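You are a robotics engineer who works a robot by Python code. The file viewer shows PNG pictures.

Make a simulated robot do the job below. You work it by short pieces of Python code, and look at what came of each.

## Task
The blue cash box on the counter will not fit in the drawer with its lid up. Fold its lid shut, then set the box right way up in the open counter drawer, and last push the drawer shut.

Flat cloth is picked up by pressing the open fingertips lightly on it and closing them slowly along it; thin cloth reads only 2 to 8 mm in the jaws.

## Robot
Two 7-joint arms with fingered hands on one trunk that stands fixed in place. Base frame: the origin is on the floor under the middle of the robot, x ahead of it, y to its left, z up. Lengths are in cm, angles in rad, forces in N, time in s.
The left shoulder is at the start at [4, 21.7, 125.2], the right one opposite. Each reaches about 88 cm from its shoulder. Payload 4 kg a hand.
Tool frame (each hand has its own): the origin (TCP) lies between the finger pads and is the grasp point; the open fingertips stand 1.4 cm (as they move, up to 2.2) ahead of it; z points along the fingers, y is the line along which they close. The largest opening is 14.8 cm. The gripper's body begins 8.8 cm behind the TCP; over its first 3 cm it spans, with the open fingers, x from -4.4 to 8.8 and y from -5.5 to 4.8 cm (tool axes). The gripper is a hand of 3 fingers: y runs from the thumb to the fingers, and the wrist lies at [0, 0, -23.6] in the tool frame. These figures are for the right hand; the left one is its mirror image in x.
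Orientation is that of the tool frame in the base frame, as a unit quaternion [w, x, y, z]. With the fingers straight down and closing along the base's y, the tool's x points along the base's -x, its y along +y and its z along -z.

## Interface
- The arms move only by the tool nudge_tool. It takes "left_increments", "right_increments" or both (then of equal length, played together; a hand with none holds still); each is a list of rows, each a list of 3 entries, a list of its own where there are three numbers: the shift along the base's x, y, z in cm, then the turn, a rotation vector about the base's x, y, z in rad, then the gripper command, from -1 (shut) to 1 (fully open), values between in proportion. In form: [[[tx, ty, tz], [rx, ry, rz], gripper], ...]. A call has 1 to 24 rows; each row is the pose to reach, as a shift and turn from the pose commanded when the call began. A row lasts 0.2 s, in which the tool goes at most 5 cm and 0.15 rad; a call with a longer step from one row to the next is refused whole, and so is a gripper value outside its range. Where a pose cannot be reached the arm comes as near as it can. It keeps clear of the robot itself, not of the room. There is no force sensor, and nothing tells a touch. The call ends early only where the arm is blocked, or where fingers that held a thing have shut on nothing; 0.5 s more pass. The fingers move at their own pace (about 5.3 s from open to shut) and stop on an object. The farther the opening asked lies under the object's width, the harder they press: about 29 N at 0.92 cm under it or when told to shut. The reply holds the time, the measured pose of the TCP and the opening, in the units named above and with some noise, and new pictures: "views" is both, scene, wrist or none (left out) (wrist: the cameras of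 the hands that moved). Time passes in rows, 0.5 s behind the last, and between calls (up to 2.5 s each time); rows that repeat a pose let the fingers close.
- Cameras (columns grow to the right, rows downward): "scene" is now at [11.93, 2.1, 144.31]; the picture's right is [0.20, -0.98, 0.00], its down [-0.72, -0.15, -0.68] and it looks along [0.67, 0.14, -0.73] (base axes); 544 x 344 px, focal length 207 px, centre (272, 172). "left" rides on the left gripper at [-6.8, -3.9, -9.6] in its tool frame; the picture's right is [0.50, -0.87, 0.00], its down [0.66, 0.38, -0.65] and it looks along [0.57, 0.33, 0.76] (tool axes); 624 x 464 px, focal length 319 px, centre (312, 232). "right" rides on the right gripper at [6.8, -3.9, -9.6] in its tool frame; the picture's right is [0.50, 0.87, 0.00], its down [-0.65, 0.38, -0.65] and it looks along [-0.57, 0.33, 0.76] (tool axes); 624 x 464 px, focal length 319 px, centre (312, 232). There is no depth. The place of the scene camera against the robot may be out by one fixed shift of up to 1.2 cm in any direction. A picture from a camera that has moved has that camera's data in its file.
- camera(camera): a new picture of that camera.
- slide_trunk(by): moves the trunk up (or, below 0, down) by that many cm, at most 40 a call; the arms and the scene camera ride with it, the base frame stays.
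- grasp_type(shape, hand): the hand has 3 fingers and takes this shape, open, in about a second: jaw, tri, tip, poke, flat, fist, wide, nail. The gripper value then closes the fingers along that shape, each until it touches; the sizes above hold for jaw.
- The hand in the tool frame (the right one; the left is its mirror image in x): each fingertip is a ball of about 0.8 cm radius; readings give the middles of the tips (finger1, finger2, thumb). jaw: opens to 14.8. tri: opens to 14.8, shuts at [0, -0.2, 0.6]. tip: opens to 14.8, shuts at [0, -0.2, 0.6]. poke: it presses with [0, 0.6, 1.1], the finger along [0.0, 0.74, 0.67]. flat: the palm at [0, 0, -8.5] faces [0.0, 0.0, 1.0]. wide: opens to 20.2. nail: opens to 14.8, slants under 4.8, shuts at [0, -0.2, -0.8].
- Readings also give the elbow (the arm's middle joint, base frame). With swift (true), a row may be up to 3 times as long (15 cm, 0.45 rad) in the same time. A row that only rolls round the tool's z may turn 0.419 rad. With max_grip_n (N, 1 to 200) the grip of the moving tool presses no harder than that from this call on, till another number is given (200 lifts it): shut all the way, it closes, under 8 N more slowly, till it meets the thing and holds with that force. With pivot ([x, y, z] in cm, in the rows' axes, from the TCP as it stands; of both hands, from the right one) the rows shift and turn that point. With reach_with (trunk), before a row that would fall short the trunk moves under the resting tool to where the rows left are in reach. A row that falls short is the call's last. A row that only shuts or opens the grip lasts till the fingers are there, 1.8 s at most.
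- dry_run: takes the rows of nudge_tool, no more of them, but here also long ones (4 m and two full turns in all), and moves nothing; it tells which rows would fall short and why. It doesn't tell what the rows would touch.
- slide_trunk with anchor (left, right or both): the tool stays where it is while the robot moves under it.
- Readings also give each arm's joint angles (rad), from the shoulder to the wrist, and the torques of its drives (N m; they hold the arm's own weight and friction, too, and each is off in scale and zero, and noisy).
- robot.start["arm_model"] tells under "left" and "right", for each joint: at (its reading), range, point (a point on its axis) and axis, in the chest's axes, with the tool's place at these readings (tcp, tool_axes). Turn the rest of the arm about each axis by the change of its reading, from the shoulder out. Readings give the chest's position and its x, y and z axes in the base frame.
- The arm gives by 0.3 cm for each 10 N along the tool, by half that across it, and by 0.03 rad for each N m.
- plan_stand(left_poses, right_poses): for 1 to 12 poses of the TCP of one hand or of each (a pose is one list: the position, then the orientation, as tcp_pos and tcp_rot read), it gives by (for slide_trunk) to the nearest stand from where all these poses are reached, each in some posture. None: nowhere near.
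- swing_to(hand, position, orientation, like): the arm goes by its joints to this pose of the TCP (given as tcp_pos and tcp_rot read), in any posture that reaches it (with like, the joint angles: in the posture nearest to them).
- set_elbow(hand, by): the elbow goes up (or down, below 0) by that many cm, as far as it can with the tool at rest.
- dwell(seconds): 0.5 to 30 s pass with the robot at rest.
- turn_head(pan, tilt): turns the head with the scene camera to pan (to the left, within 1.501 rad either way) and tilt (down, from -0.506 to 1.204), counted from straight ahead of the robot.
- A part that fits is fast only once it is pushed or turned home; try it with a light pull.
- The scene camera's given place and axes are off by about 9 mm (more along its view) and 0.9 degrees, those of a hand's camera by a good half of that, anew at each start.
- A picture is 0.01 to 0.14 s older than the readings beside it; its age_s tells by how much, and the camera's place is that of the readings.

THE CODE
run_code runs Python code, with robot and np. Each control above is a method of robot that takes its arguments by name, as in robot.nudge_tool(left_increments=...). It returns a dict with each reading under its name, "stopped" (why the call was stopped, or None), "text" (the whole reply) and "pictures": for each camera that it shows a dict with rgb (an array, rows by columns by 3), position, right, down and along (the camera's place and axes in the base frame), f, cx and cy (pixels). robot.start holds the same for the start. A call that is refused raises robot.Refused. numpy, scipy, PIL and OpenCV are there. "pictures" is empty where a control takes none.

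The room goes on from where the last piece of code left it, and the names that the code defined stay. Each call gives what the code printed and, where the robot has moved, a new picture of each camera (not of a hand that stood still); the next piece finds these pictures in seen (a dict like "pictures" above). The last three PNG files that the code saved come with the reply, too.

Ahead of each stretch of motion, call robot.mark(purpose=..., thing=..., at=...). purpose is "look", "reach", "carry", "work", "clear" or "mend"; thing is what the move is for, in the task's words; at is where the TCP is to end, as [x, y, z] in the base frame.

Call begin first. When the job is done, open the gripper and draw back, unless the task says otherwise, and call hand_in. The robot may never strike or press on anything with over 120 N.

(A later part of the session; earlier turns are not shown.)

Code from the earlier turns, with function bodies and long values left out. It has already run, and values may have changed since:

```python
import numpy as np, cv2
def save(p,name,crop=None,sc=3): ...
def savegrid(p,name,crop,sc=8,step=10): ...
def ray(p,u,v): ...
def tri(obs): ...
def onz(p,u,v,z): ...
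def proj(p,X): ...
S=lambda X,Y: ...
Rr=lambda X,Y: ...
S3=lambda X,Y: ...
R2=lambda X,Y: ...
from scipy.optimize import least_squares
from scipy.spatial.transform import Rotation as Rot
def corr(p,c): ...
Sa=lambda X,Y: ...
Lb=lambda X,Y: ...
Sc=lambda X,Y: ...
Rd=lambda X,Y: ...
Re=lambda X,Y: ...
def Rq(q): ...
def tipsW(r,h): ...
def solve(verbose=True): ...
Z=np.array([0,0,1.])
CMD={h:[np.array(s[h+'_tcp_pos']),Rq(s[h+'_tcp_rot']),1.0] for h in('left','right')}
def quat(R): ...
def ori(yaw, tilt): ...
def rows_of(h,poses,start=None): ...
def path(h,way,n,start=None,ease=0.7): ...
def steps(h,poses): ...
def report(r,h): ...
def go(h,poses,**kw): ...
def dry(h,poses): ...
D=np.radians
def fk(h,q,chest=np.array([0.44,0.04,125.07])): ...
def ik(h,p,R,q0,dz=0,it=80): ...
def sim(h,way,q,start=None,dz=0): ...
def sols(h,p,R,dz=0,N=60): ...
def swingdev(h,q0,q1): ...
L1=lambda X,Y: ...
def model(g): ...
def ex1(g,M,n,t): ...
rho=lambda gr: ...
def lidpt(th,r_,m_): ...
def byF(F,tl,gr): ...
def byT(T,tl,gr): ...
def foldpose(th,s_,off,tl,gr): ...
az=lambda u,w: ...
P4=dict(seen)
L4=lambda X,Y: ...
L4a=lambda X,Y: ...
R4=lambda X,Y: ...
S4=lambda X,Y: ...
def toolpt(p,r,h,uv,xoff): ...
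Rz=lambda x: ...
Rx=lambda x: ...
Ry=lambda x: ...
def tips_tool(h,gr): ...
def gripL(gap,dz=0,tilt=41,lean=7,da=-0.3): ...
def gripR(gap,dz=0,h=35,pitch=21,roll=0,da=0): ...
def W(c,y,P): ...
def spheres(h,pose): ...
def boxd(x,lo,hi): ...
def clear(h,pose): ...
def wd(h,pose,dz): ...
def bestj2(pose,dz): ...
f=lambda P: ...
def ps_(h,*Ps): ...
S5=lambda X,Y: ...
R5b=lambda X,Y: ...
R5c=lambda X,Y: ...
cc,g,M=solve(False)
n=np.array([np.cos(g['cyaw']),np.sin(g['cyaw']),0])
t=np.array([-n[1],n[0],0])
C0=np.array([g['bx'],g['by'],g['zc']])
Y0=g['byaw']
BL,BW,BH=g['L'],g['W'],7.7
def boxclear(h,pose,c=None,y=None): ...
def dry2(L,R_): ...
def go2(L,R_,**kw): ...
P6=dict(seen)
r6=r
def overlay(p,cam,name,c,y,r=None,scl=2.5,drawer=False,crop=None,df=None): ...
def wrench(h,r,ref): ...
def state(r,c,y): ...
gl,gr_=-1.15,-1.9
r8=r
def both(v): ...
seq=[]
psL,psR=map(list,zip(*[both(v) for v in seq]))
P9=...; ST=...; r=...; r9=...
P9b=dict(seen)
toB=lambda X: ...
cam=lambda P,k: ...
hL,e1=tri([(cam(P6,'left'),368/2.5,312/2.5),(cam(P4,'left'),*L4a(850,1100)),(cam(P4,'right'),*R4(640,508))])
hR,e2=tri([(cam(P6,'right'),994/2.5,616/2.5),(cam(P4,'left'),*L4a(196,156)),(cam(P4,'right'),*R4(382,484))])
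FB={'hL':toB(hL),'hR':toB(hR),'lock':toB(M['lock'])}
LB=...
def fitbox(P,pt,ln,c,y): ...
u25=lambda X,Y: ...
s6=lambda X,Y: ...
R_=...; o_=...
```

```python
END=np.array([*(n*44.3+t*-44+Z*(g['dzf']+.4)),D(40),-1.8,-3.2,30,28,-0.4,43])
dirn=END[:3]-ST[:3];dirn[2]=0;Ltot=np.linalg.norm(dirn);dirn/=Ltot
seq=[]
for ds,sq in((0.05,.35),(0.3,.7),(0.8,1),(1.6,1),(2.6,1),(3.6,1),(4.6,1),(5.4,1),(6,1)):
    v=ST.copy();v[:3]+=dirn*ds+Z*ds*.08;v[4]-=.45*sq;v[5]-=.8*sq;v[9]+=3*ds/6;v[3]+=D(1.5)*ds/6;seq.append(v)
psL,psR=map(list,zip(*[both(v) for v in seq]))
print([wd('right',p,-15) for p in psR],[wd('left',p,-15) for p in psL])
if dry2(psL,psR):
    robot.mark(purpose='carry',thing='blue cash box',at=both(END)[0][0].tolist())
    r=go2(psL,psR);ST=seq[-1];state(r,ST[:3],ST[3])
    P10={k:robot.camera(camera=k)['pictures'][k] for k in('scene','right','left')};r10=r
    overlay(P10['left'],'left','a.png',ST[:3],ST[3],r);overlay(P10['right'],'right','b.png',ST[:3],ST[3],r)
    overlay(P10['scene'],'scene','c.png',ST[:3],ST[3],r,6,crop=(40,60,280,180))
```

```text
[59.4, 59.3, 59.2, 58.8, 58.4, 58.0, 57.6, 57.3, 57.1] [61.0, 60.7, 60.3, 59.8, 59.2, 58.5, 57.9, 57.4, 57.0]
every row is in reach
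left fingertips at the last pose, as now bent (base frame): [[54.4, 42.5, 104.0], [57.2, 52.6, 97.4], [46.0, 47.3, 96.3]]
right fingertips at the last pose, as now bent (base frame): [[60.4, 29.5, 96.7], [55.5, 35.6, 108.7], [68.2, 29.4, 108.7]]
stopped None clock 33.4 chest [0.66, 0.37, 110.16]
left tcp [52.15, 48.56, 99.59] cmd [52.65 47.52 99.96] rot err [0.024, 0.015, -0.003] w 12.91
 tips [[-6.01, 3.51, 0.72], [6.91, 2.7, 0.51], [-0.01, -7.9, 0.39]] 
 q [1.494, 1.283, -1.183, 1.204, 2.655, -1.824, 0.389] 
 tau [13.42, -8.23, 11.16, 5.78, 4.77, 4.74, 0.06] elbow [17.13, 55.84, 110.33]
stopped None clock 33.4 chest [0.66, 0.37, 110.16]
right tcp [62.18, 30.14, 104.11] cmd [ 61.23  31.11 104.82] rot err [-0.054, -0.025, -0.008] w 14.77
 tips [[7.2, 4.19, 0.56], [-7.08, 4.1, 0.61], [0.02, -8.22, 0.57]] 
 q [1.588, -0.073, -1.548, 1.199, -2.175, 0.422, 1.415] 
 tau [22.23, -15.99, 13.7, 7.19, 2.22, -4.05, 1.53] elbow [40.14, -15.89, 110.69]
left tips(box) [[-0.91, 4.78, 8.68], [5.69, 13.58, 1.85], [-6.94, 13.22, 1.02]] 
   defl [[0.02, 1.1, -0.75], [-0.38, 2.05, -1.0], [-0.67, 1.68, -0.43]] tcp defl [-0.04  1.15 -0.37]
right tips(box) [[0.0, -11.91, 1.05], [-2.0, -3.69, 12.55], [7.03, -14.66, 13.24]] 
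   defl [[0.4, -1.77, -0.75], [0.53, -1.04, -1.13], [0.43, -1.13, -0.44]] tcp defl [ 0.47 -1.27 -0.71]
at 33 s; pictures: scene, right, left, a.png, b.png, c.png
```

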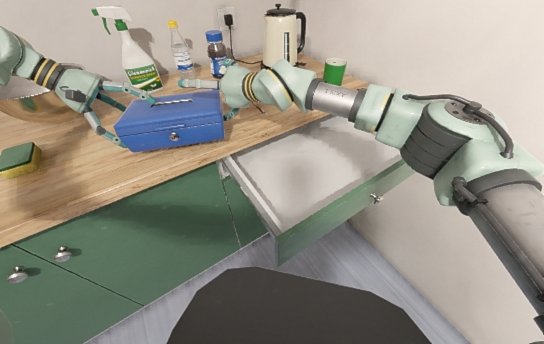

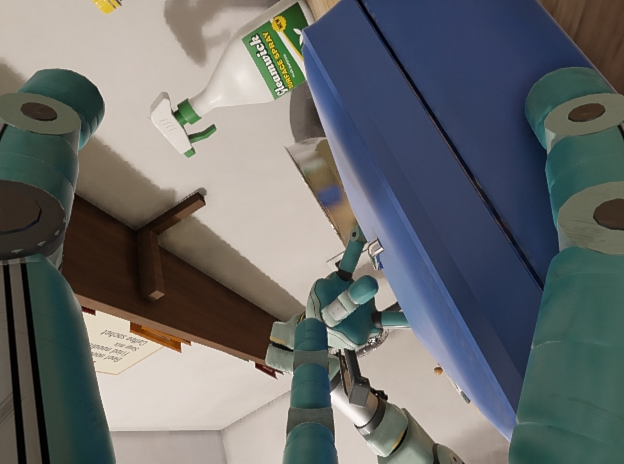

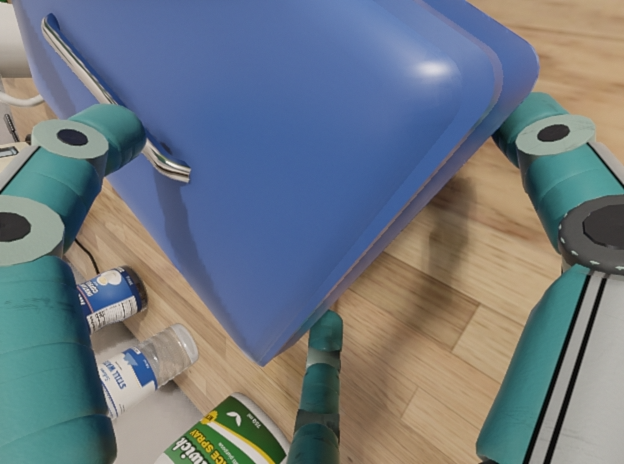

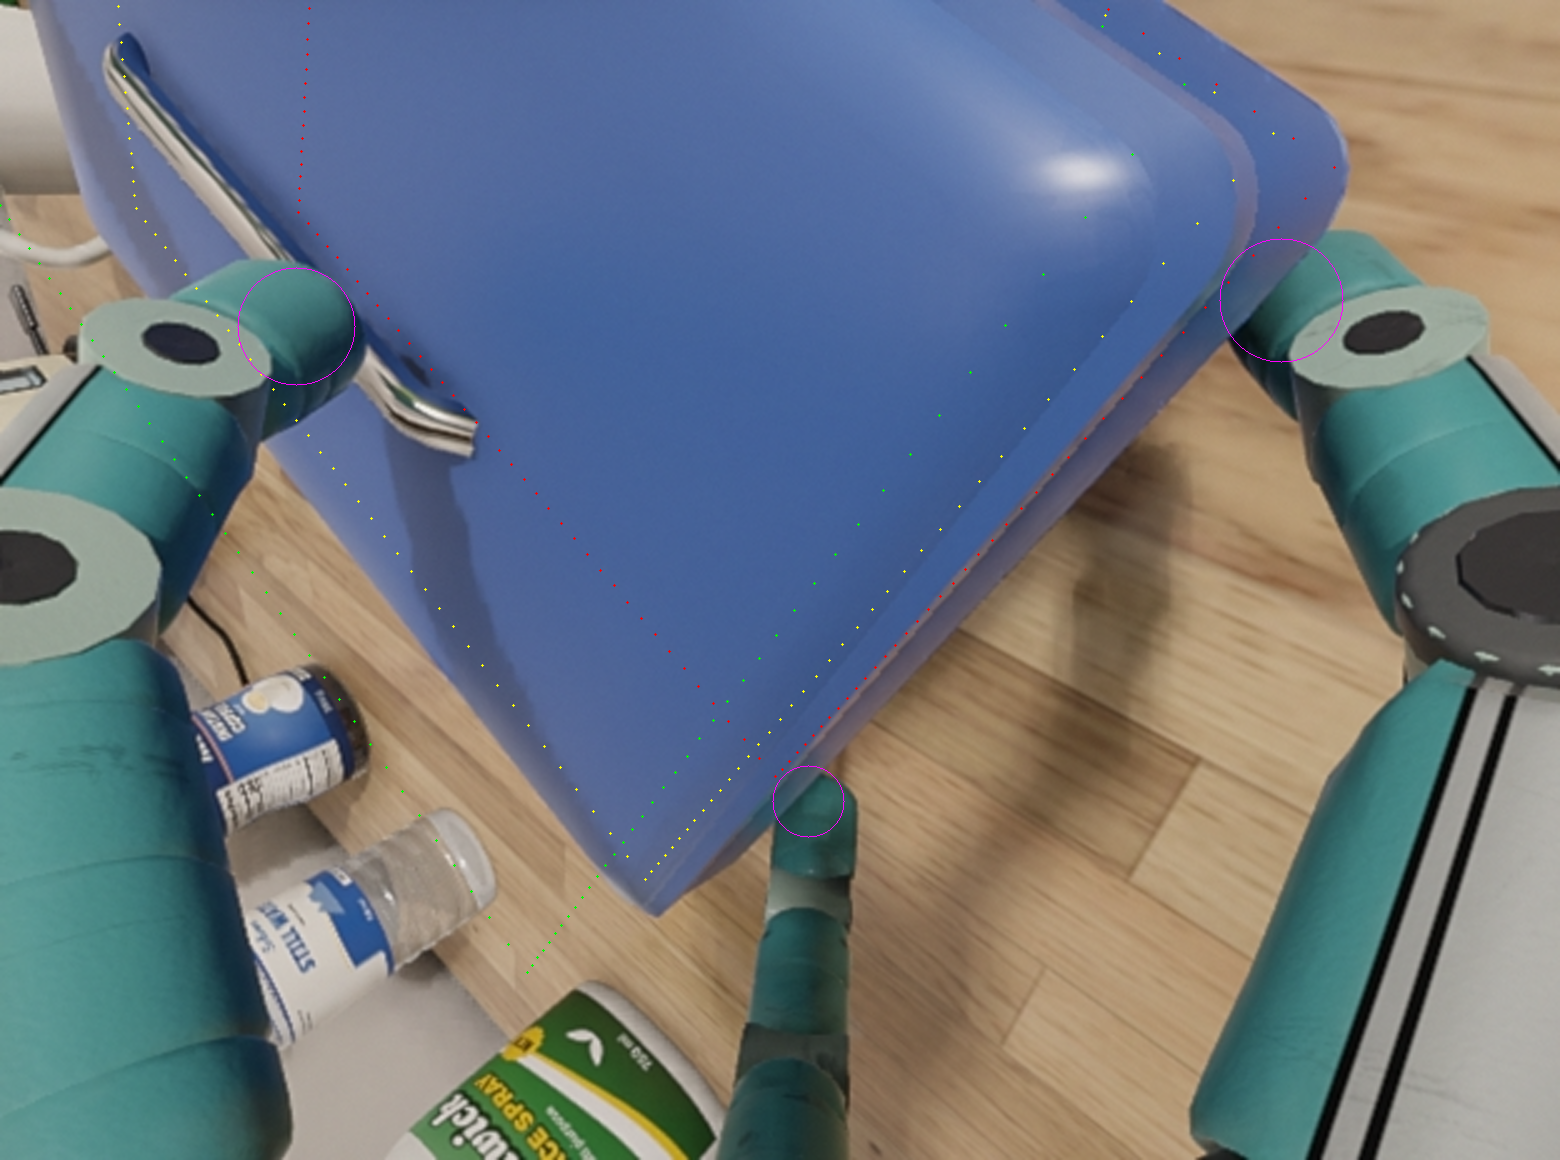

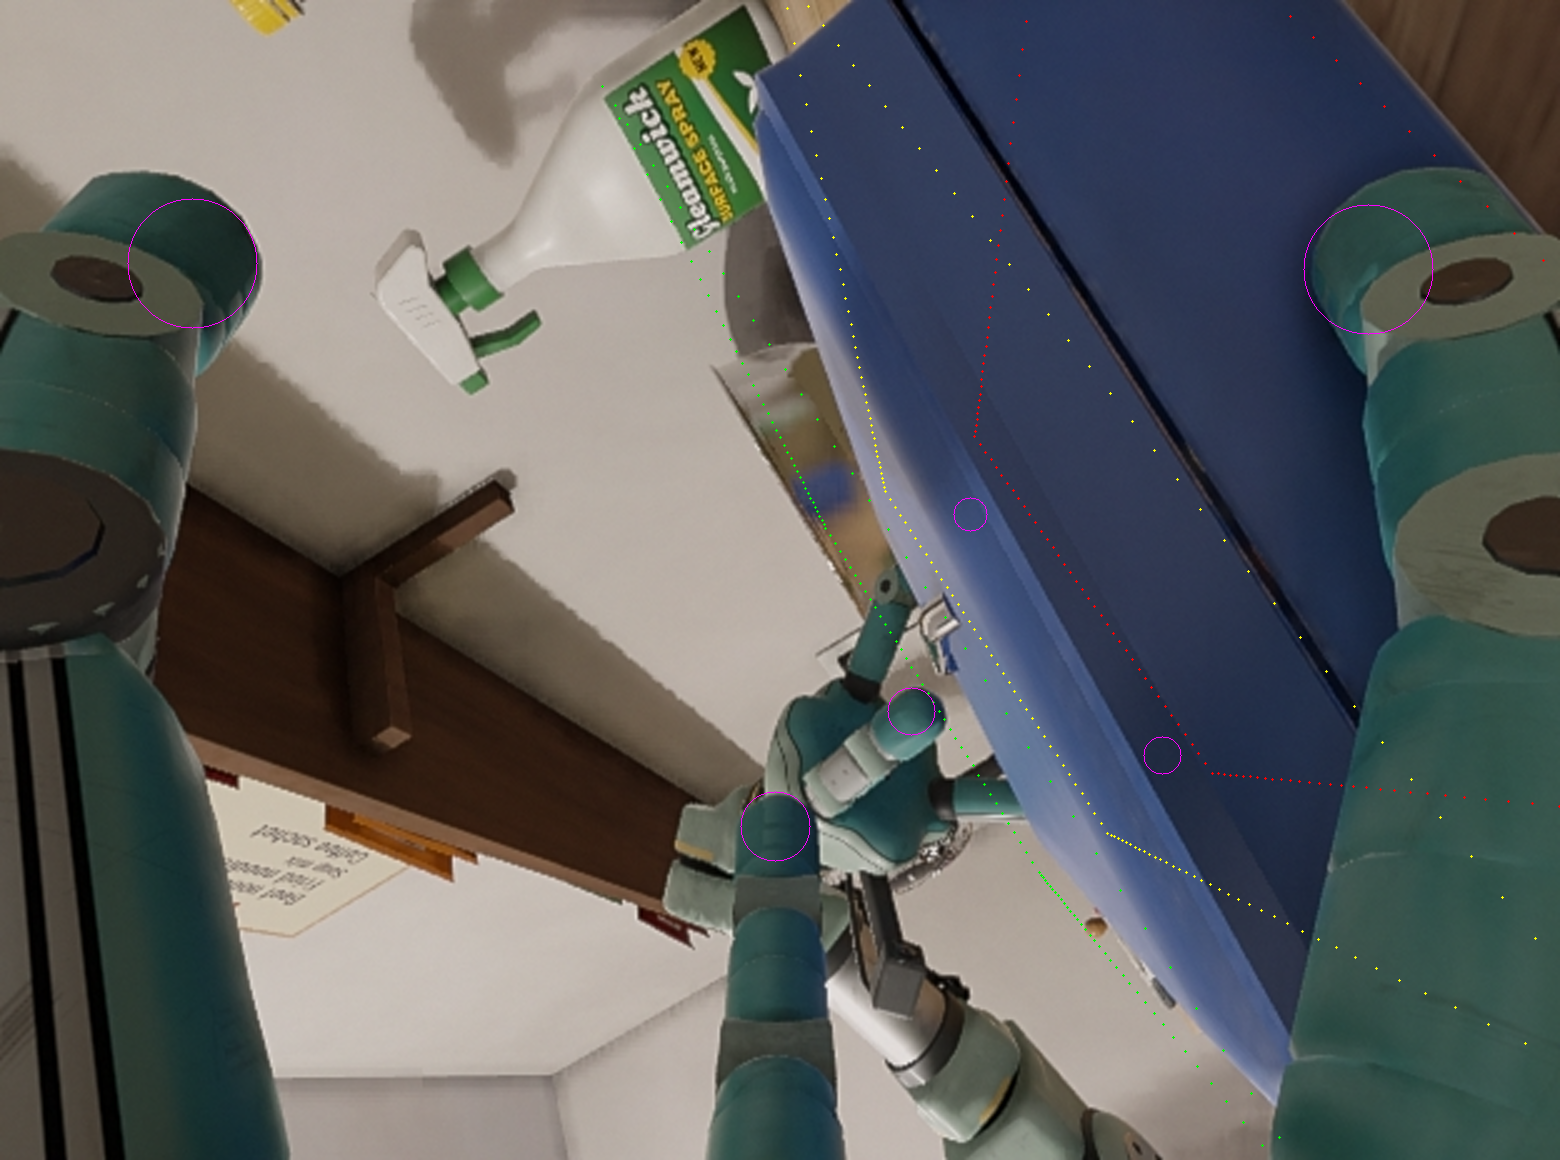

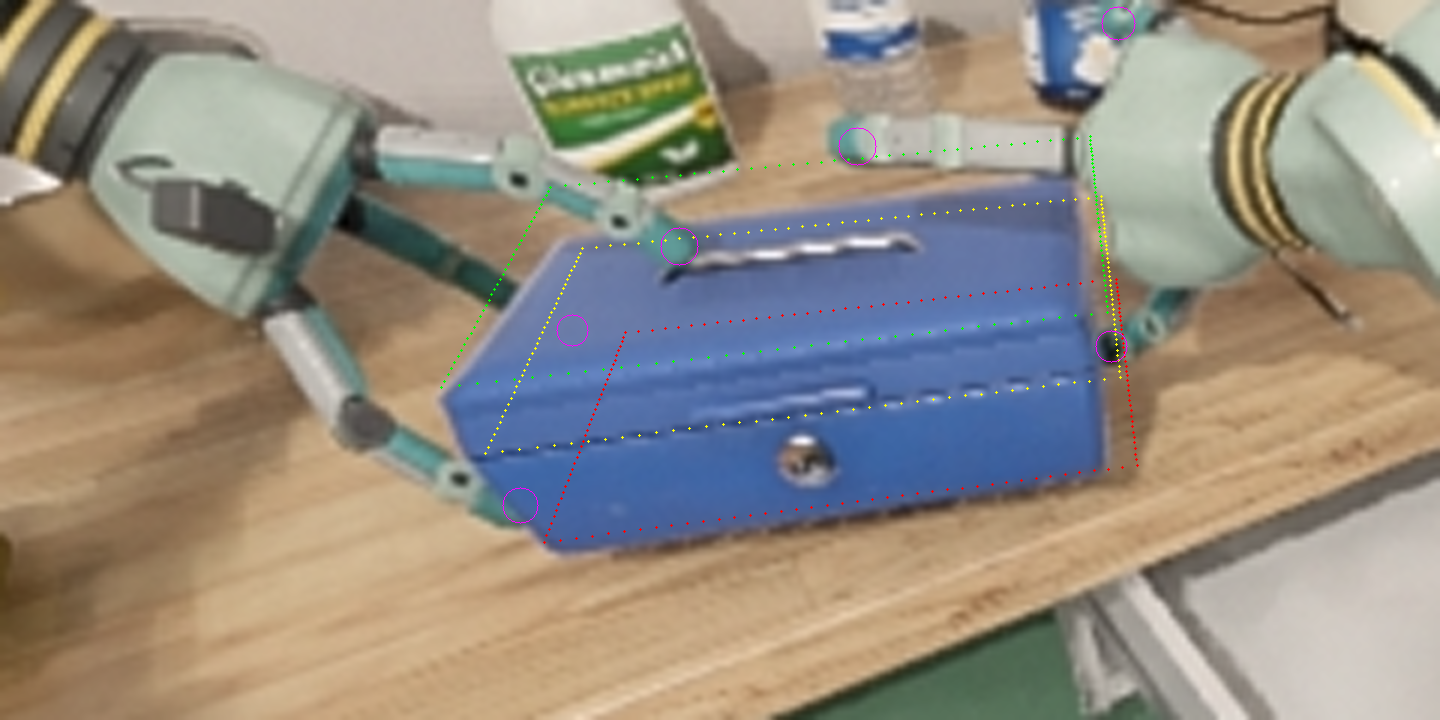

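```python
o_,R_=fitbox(P10,[('hL','left',u25(475,439)),('hR','left',u25(126,36)),('hR','right',u25(952,606)),('lock','scene',s6(805,460)),('hR','scene',s6(918,248))],
 [('seamR','right',u25(894,0)),('seamR','right',u25(1358,722)),('seamF','scene',s6(560,446)),('seamF','scene',s6(1050,385)),('seamL','left',u25(1285,285)),('seamL','left',u25(860,725)),('seamF','left',u25(1165,0)),('seamF','left',u25(1300,96))],ST[:3],ST[3])
for h in('left','right'):print(h,R_.inv().apply(tipsW(r10,h)-o_).round(2).tolist())
# state with an 11th entry: levelling turn about the squeeze line
def both(v):
    out=[]
    for P in(gripL(v[4],0,tilt=v[9],lean=6.5,da=-0.1),gripR(v[5],0,h=v[6],pitch=v[7],da=v[8])):
        Q=Ry(D(v[10]));out.append(W(v[:3],v[3],(Q.apply(P[0]-2*Z)+2*Z,Q*P[1],P[2])))
    return out
ST=np.r_[ST[:10],0]
def actual(v):
    w=v.copy();w[4]=0.05;w[5]=-1.4;w[8]=0;w[2]-=0.8;w[9]-=1.5;return both(w)
for yy,nn,tt,hh,pp in((38,44.5,-44.5,34,28),(38,45,-44.5,34,32),(35,45,-44.5,38,28),(35,45,-44.5,36,30),(40,45,-44,32,32),(33,45,-44.5,40,26)):
    v=np.array([*(n*nn+t*tt+Z*(g['dzf']+1.0)),D(yy),-1.8,-3.2,hh,pp,-0.4,43,-5]);L_,R2_=actual(v)
    K=np.array([v[:3]+Rz(v[3]).apply([sx*BW/2-.5-.4*(sx<0),sy*BL/2+.9,0]) for sx in(-1,1) for sy in(-1,1)])
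    print(yy,nn,tt,hh,pp,wd('right',R2_,-15),clear('left',L_),clear('right',R2_),'n',(K@n).min().round(1),(K@n).max().round(1))
```

```text
offset [-0.75  0.9  -0.82] deg [-0.85  5.72  0.25] res [-0.4 -2.   5.5  0.2 -1.8  4.3  0.2  0.8  1.   0.5 -0.2  0.4  0.8  0.1 -0.4  1.5 -0.9  0.1]
left [[-1.09, 3.74, 9.49], [6.19, 12.61, 3.49], [-6.29, 12.32, 1.4]]
right [[0.52, -12.85, 1.74], [-2.59, -4.79, 13.11], [6.29, -15.81, 14.52]]
38 44.5 -44.5 34 28 61.6 {'front': 6.6, 'lside': 2.0, 'rside': 40.3, 'counter': 5.6} {'front': 2.3, 'lside': 24.9, 'rside': 12.0, 'counter': 6.0} n 34.0 53.9
38 45 -44.5 34 32 61.9 {'front': 7.1, 'lside': 2.0, 'rside': 40.3, 'counter': 5.2} {'front': 3.8, 'lside': 24.5, 'rside': 12.4, 'counter': 4.8} n 34.5 54.4
35 45 -44.5 38 28 61.7 {'front': 7.9, 'lside': 2.0, 'rside': 40.3, 'counter': 4.4} {'front': 2.3, 'lside': 24.7, 'rside': 12.1, 'counter': 6.1} n 33.9 55.0
35 45 -44.5 36 30 61.1 {'front': 7.9, 'lside': 2.0, 'rside': 40.3, 'counter': 4.4} {'front': 2.7, 'lside': 24.6, 'rside': 12.4, 'counter': 5.9} n 33.9 55.0
40 45 -44 32 32 61.9 {'front': 6.5, 'lside': 1.8, 'rside': 40.7, 'counter': 5.7} {'front': 4.1, 'lside': 24.1, 'rside': 12.8, 'counter': 4.4} n 34.8 53.9
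33 45 -44.5 40 26 61.4 {'front': 8.4, 'lside': 2.0, 'rside': 40.3, 'counter': 4.0} {'front': 1.5, 'lside': 24.8, 'rside': 12.0, 'counter': 6.8} n 33.6 55.4
at 33 s; pictures: none, as the robot has not moved
```

```python
END=np.array([*(n*45+t*-44.5+Z*94.5),D(38),-1.8,-3.2,34,30,-0.4,43,-5])
N=23;u=np.arange(1,N+1)/N;u=0.15*u+0.85*(3*u*u-2*u**3)
seq=[]
for x in u:
    v=ST+(END-ST)*x;v[2]+=1.3*np.sin(np.pi*x);seq.append(v)
psL,psR=map(list,zip(*[both(v) for v in seq]))
print(steps('left',psL),steps('right',psR));print([wd('right',p,-15) for p in psR],[wd('left',p,-15) for p in psL])
if dry2(psL,psR):
    robot.mark(purpose='carry',thing='blue cash box',at=psL[-1][0].tolist())
    r=go2(psL,psR);ST=seq[-1];state(r,ST[:3],ST[3])
    P11={k:robot.camera(camera=k)['pictures'][k] for k in('scene','right','left')};r11=r
    overlay(P11['left'],'left','a.png',ST[:3],ST[3],r,drawer=True);overlay(P11['right'],'right','b.png',ST[:3],ST[3],r,drawer=True)
    overlay(P11['scene'],'scene','c.png',ST[:3],ST[3],r,6,drawer=True,crop=(200,60,440,240))
```

```text
(np.float64(2.507357842187695), 0.016203652048662115) (np.float64(2.2917371804607574), 0.014715955050567064)
[57.0, 56.8, 56.5, 56.2, 55.9, 55.6, 55.4, 55.1, 55.0, 55.0, 55.0, 55.1, 55.4, 55.7, 56.0, 56.4, 56.9, 57.3, 57.8, 58.2, 58.5, 58.8, 58.9] [56.7, 56.1, 55.3, 54.3, 53.2, 51.9, 50.6, 49.2, 47.9, 46.6, 45.3, 44.2, 43.3, 42.5, 41.8, 41.4, 41.0, 40.9, 40.8, 40.8, 40.9, 40.9, 41.0]
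every row is in reach
left fingertips at the last pose, as now bent (base frame): [[59.8, 2.5, 103.6], [60.1, 13.7, 97.2], [50.6, 5.7, 95.2]]
right fingertips at the last pose, as now bent (base frame): [[69.1, -8.0, 96.2], [63.5, -0.5, 107.1], [77.0, -4.9, 107.8]]
stopped None clock 38.6 chest [0.68, 0.02, 109.84]
left tcp [56.51, 7.73, 99.03] cmd [57.    7.27 99.46] rot err [0.025, 0.023, -0.006] w 12.56
 tips [[-5.6, 3.18, 0.64], [6.99, 2.32, 0.51], [-0.02, -7.97, 0.37]] 
 q [1.585, 0.716, -1.356, 2.007, 1.63, -1.37, 1.792] 
 tau [19.87, -6.05, 14.65, -2.3, -2.75, 3.92, 0.2] elbow [33.67, 43.15, 110.9]
stopped None clock 38.6 chest [0.68, 0.02, 109.84]
right tcp [70.55, -6.19, 103.6] cmd [ 69.82  -4.88 103.9 ] rot err [-0.044, -0.049, 0.002] w 14.77
 tips [[7.16, 3.91, 0.54], [-7.08, 4.1, 0.61], [0.02, -8.22, 0.57]] 
 q [1.545, 0.515, -1.325, 1.061, -1.236, 1.086, -0.239] 
 tau [22.02, -15.41, 10.92, 10.24, 6.8, 3.78, 1.89] elbow [37.28, -37.12, 110.09]
left tips(box) [[-1.64, 4.72, 8.19], [5.35, 13.28, 2.09], [-6.97, 12.82, 0.35]] 
   defl [[-0.06, 1.04, -1.13], [-0.61, 1.74, -1.29], [-0.78, 1.28, -0.56]] tcp defl [-0.1   0.66 -0.43]
right tips(box) [[-0.44, -12.29, 1.67], [-0.45, -2.13, 11.65], [7.45, -13.84, 13.23]] 
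   defl [[-0.06, -2.15, -0.09], [-0.27, -1.31, -0.82], [-0.28, -1.26, 0.06]] tcp defl [-0.23 -1.48 -0.3 ]
at 39 s; pictures: scene, right, left, a.png, b.png, c.png
```

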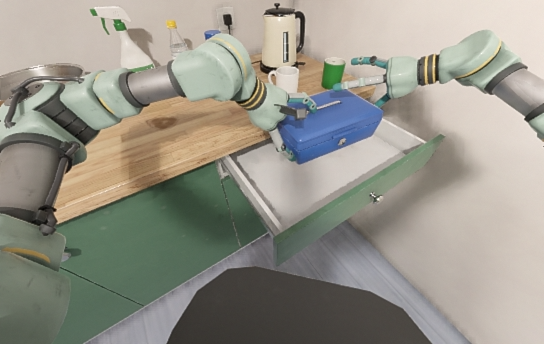

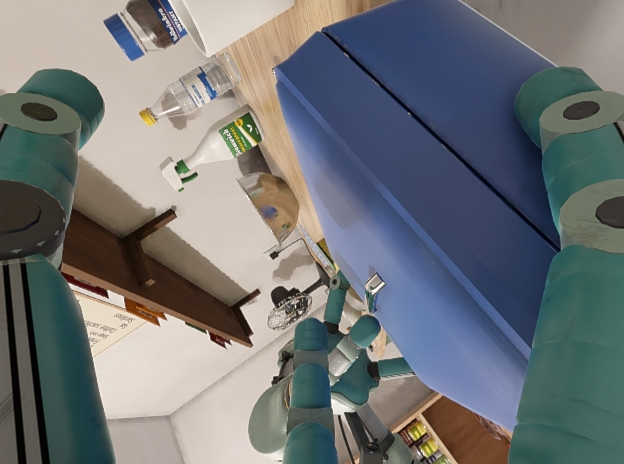

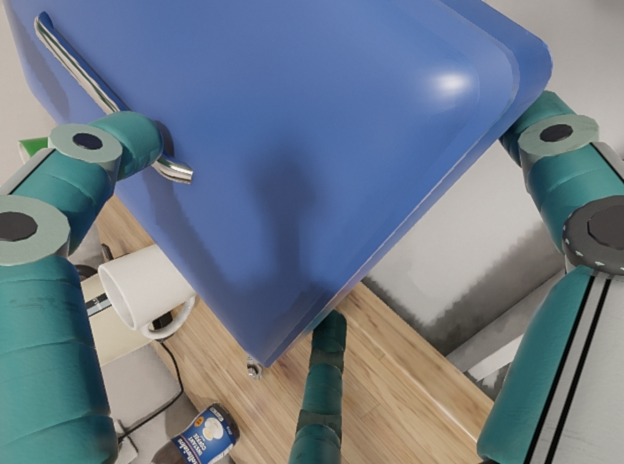

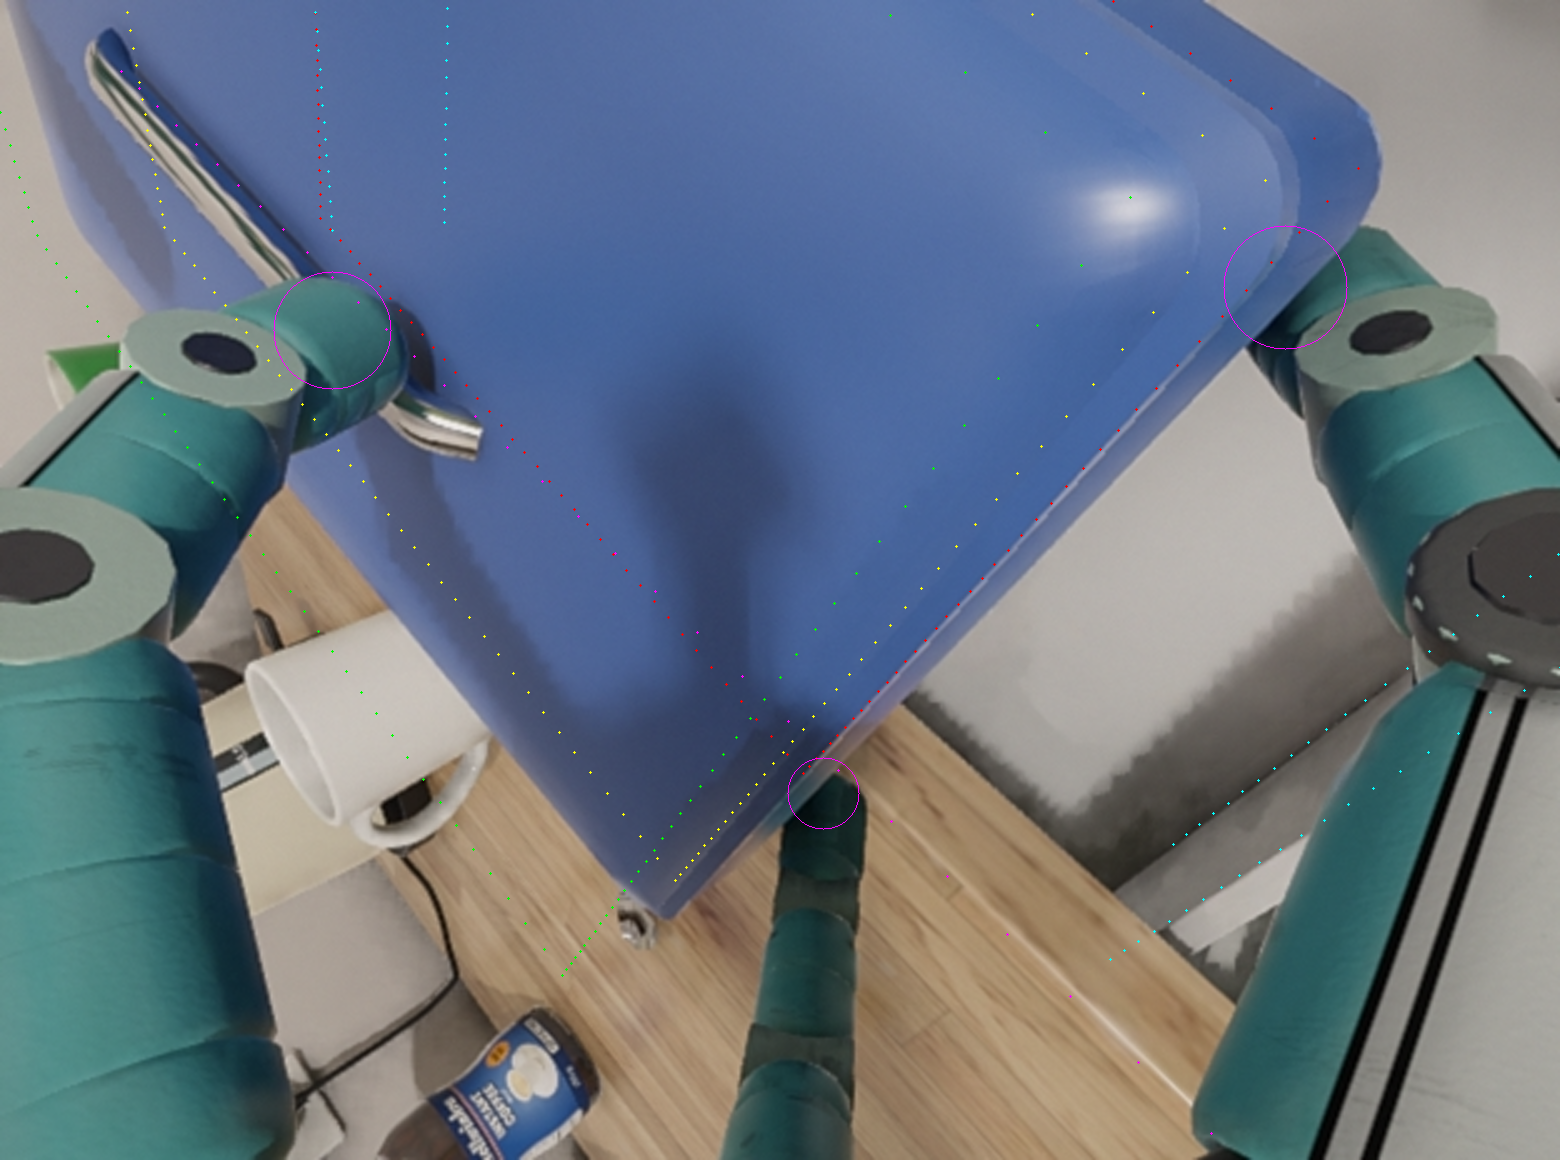

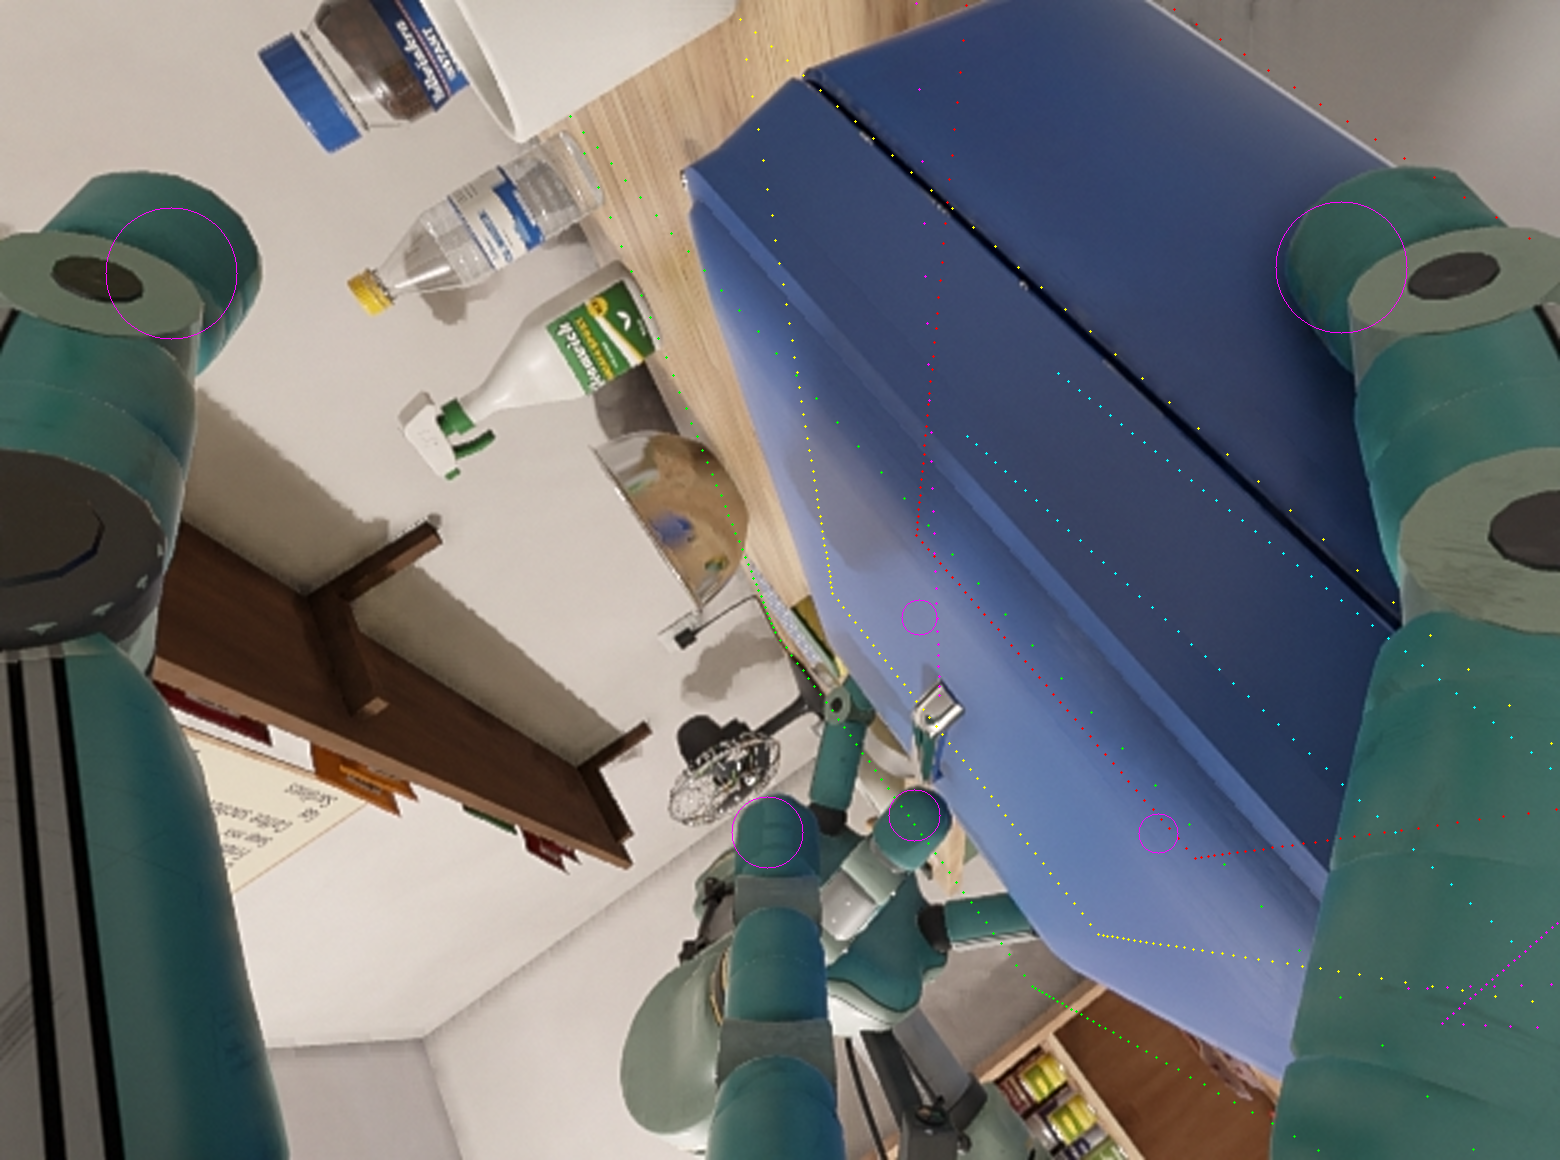

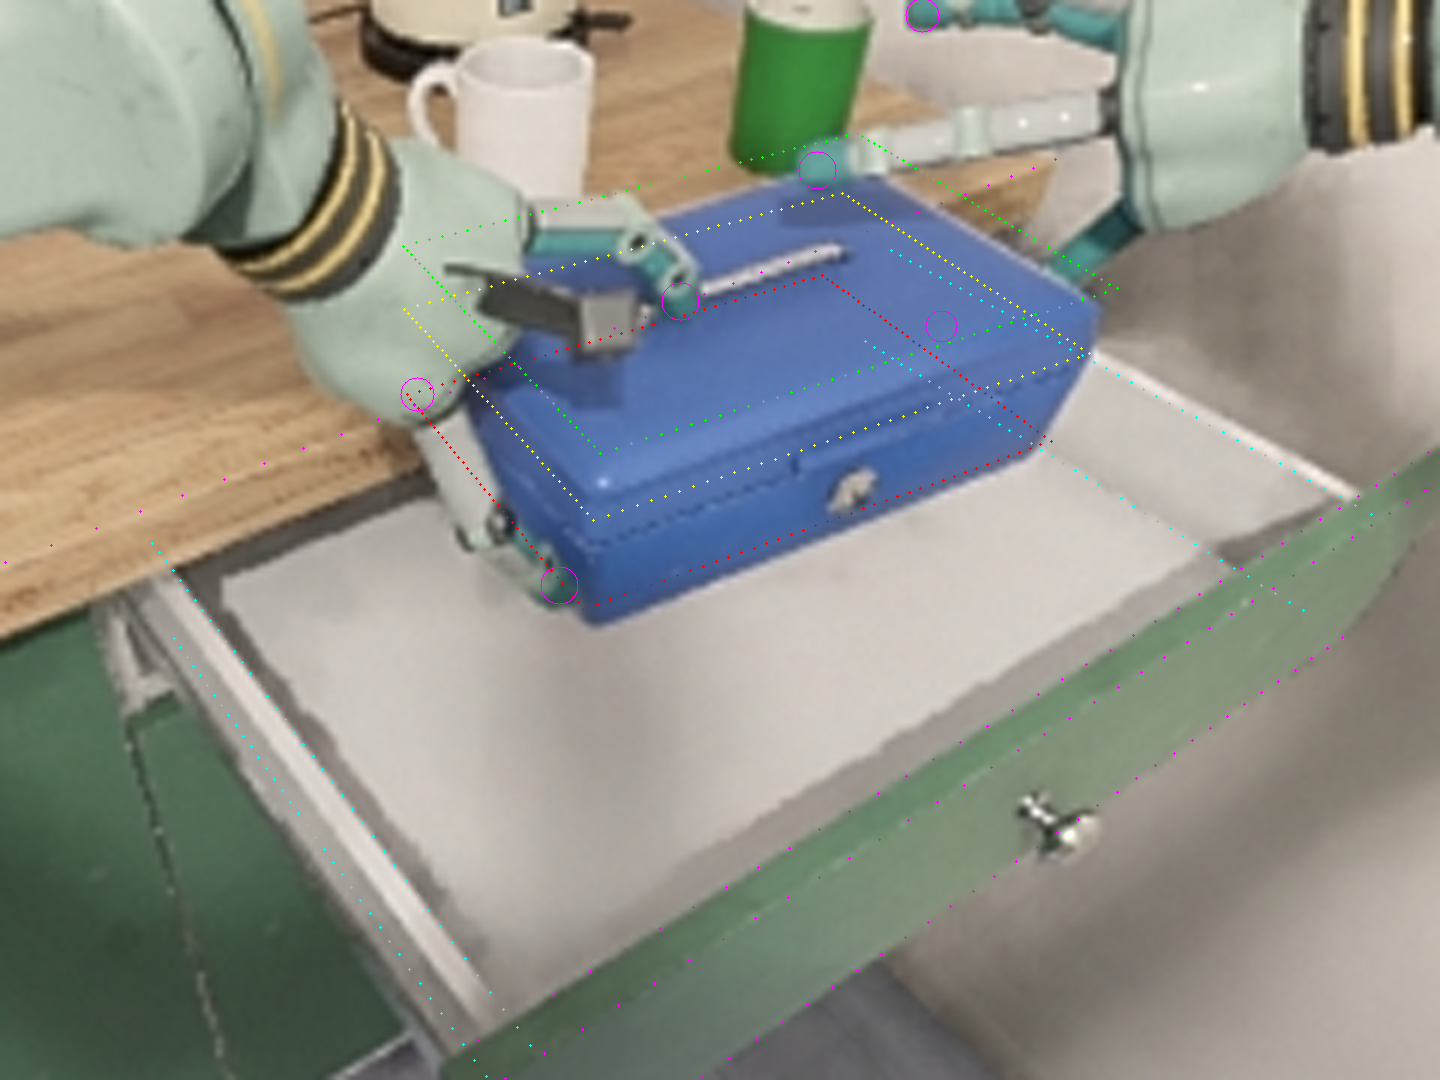

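```python
s6b=lambda X,Y:(200+X/6,60+Y/6)
o_,R_=fitbox(P11,[('hL','left',u25(480,444)),('hR','left',u25(108,31)),('hR','right',u25(954,693)),('lock','scene',s6b(853,490)),('hR','scene',s6b(845,253))],
 [('seamR','right',u25(810,84)),('seamR','right',u25(1396,622)),('seamF','scene',s6b(640,535)),('seamF','scene',s6b(1050,378)),('seamL','left',u25(1320,278)),('seamL','left',u25(900,700)),('seamF','left',u25(1205,0)),('seamF','left',u25(1340,92))],ST[:3],ST[3])
for h in('left','right'):print(h,R_.inv().apply(tipsW(r11,h)-o_).round(2).tolist())
K=o_+R_.apply([[sx*BW/2,sy*BL/2,0] for sx in(-1,1) for sy in(-1,1)]);print(K@n,K@t,K[:,2])
lc=cam(P11,'left')
for uv in(u25(1115,888),u25(1405,678)):
    o,d=ray(lc,*uv);X=o+d*(g['dli']-o@t)/(d@t);print('floor',X,d,onz(lc,*uv,g['dzf'])@t)
for uv in(u25(1165,925),u25(1310,835)):print('ltop t',onz(lc,*uv,g['dzs'])@t)
print('edge n',onz(lc,*u25(1140,1055),g['zc']-.1)@n)
for dz_ in(-6,-12,-17.8):
    for h in('left','right'):
        P=[np.array(r11[h+'_tcp_pos'])+Z*dz_,Rq(r11[h+'_tcp_rot']),CMD[h][2]];print(dz_,h,clear(h,P),wd(h,P,-15))
```

```text
offset [-0.73  0.62 -0.76] deg [-1.88  0.73 -0.11] res [-0.4 -2.5  5.5  0.2 -2.2  1.8 -0.3  1.5  0.6  1.5 -0.3  0.5  0.3  0.9 -0.6  1.1 -0.6 -0. ]
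left [[-1.03, 3.81, 9.07], [6.02, 12.57, 3.33], [-6.28, 12.15, 1.42]]
right [[0.29, -12.97, 2.01], [0.12, -3.15, 12.32], [8.03, -14.9, 13.61]]
[34.57 37.64 51.06 54.13] [-55.11 -30.43 -57.17 -32.49] [94.25 93.44 94.04 93.23]
floor [63.98 32.95 76.21] [ 0.37  0.62 -0.69] -21.92697936035591
floor [51.69 20.67 76.93] [ 0.13  0.45 -0.89] -21.742774565126982
ltop t -21.910396858871817
ltop t -21.81707749847204
edge n 57.356607735724644
-6 left {'front': 11.1, 'lside': 9.4, 'rside': 41.3, 'counter': 4.2} 40.5
-6 right {'front': 11.3, 'lside': 28.6, 'rside': 19.2, 'counter': 11.3} 59.1
-12 left {'front': 10.2, 'lside': 5.5, 'rside': 39.8, 'counter': 4.2} 40.9
-12 right {'front': 7.4, 'lside': 25.7, 'rside': 15.3, 'counter': 7.0} 59.6
-17.8 left {'front': 6.9, 'lside': 2.6, 'rside': 39.2, 'counter': 5.3} 42.1
-17.8 right {'front': 3.0, 'lside': 24.0, 'rside': 12.8, 'counter': 5.8} 60.6
at 39 s; pictures: none, as the robot has not moved
```

```python
both0=both
def both(v):
    L_,R2_=both0(v);L_[0]=L_[0]+Z*v[11];R2_[0]=R2_[0]-Z*v[11];return L_,R2_
ST=np.r_[ST[:11],0]
END=np.array([*(n*44.8+t*-44.3+Z*76.7),D(41),-1.8,-3.2,32.5,31,-0.4,43,-5.5,0.4])
N=20;u=np.arange(1,N+1)/N;u=0.06*u+0.94*(6*u**2-8*u**3+3*u**4)
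seq=[ST+(END-ST)*x for x in u]
psL,psR=map(list,zip(*[both(v) for v in seq]))
print(steps('left',psL),[round(v[2],1).item() for v in seq],wd('right',psR[-1],-15),clear('right',psR[-1]),clear('left',psL[-1]))
if dry2(psL,psR):
    robot.mark(purpose='carry',thing='blue cash box',at=psL[-1][0].tolist())
    r=go2(psL,psR);ST=seq[-1];state(r,ST[:3],ST[3])
    P12={k:robot.camera(camera=k)['pictures'][k] for k in('scene','right','left')};r12=r
    overlay(P12['left'],'left','a.png',ST[:3],ST[3],r,drawer=True);overlay(P12['right'],'right','b.png',ST[:3],ST[3],r,drawer=True)
    overlay(P12['scene'],'scene','c.png',ST[:3],ST[3],r,6,drawer=True,crop=(200,60,440,240))
```

```text
(np.float64(1.5051945186931193), 0.004586062558946974) [94.2, 93.5, 92.5, 91.3, 89.9, 88.4, 86.8, 85.3, 83.8, 82.5, 81.2, 80.1, 79.2, 78.4, 77.8, 77.4, 77.1, 76.9, 76.8, 76.7] 61.0 {'front': 3.4, 'lside': 22.6, 'rside': 14.1, 'counter': 4.9} {'front': 6.2, 'lside': 3.1, 'rside': 38.8, 'counter': 6.0}
every row is in reach
left fingertips at the last pose, as now bent (base frame): [[59.1, 2.5, 85.8], [58.9, 13.4, 79.6], [49.9, 5.0, 77.6]]
right fingertips at the last pose, as now bent (base frame): [[69.5, -7.6, 78.3], [63.5, -0.2, 88.8], [77.1, -4.2, 89.5]]
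stopped None clock 43.2 chest [0.6, -0.03, 109.95]
left tcp [55.64, 7.26, 82.0] cmd [56.35  6.92 82.06] rot err [0.026, 0.028, -0.011] w 12.83
 tips [[-5.95, 3.5, 0.62], [6.89, 2.63, 0.47], [0.03, -7.93, 0.39]] 
 q [1.197, 0.696, -1.417, 2.016, 1.121, -1.227, 1.852] 
 tau [17.42, -4.55, 12.18, 1.2, -2.17, 3.22, 0.18] elbow [32.15, 42.86, 99.8]
stopped None clock 43.2 chest [0.6, -0.03, 109.95]
right tcp [70.59, -5.85, 85.48] cmd [69.88 -4.47 85.67] rot err [-0.05, -0.047, 0.002] w 14.76
 tips [[7.04, 3.85, 0.71], [-7.08, 4.1, 0.61], [0.02, -8.22, 0.57]] 
 q [1.246, 0.429, -1.278, 0.89, -1.19, 1.012, -0.565] 
 tau [15.96, -15.13, 5.09, 9.95, 4.82, 5.07, 1.75] elbow [36.77, -34.4, 99.81]
left tips(box) [[-1.89, 4.44, 9.27], [5.33, 13.15, 3.14], [-7.09, 12.93, 1.06]] 
   defl [[-0.25, 0.75, -0.44], [-0.62, 1.61, -0.69], [-0.9, 1.39, -0.19]] tcp defl [-0.31  0.72 -0.06]
right tips(box) [[-0.48, -12.21, 1.45], [-0.25, -2.07, 11.28], [7.34, -13.99, 12.88]] 
   defl [[-0.1, -2.07, 0.09], [-0.38, -1.33, -0.73], [-0.38, -1.26, 0.15]] tcp defl [-0.37 -1.5  -0.19]
at 43 s; pictures: scene, right, left, a.png, b.png, c.png
```

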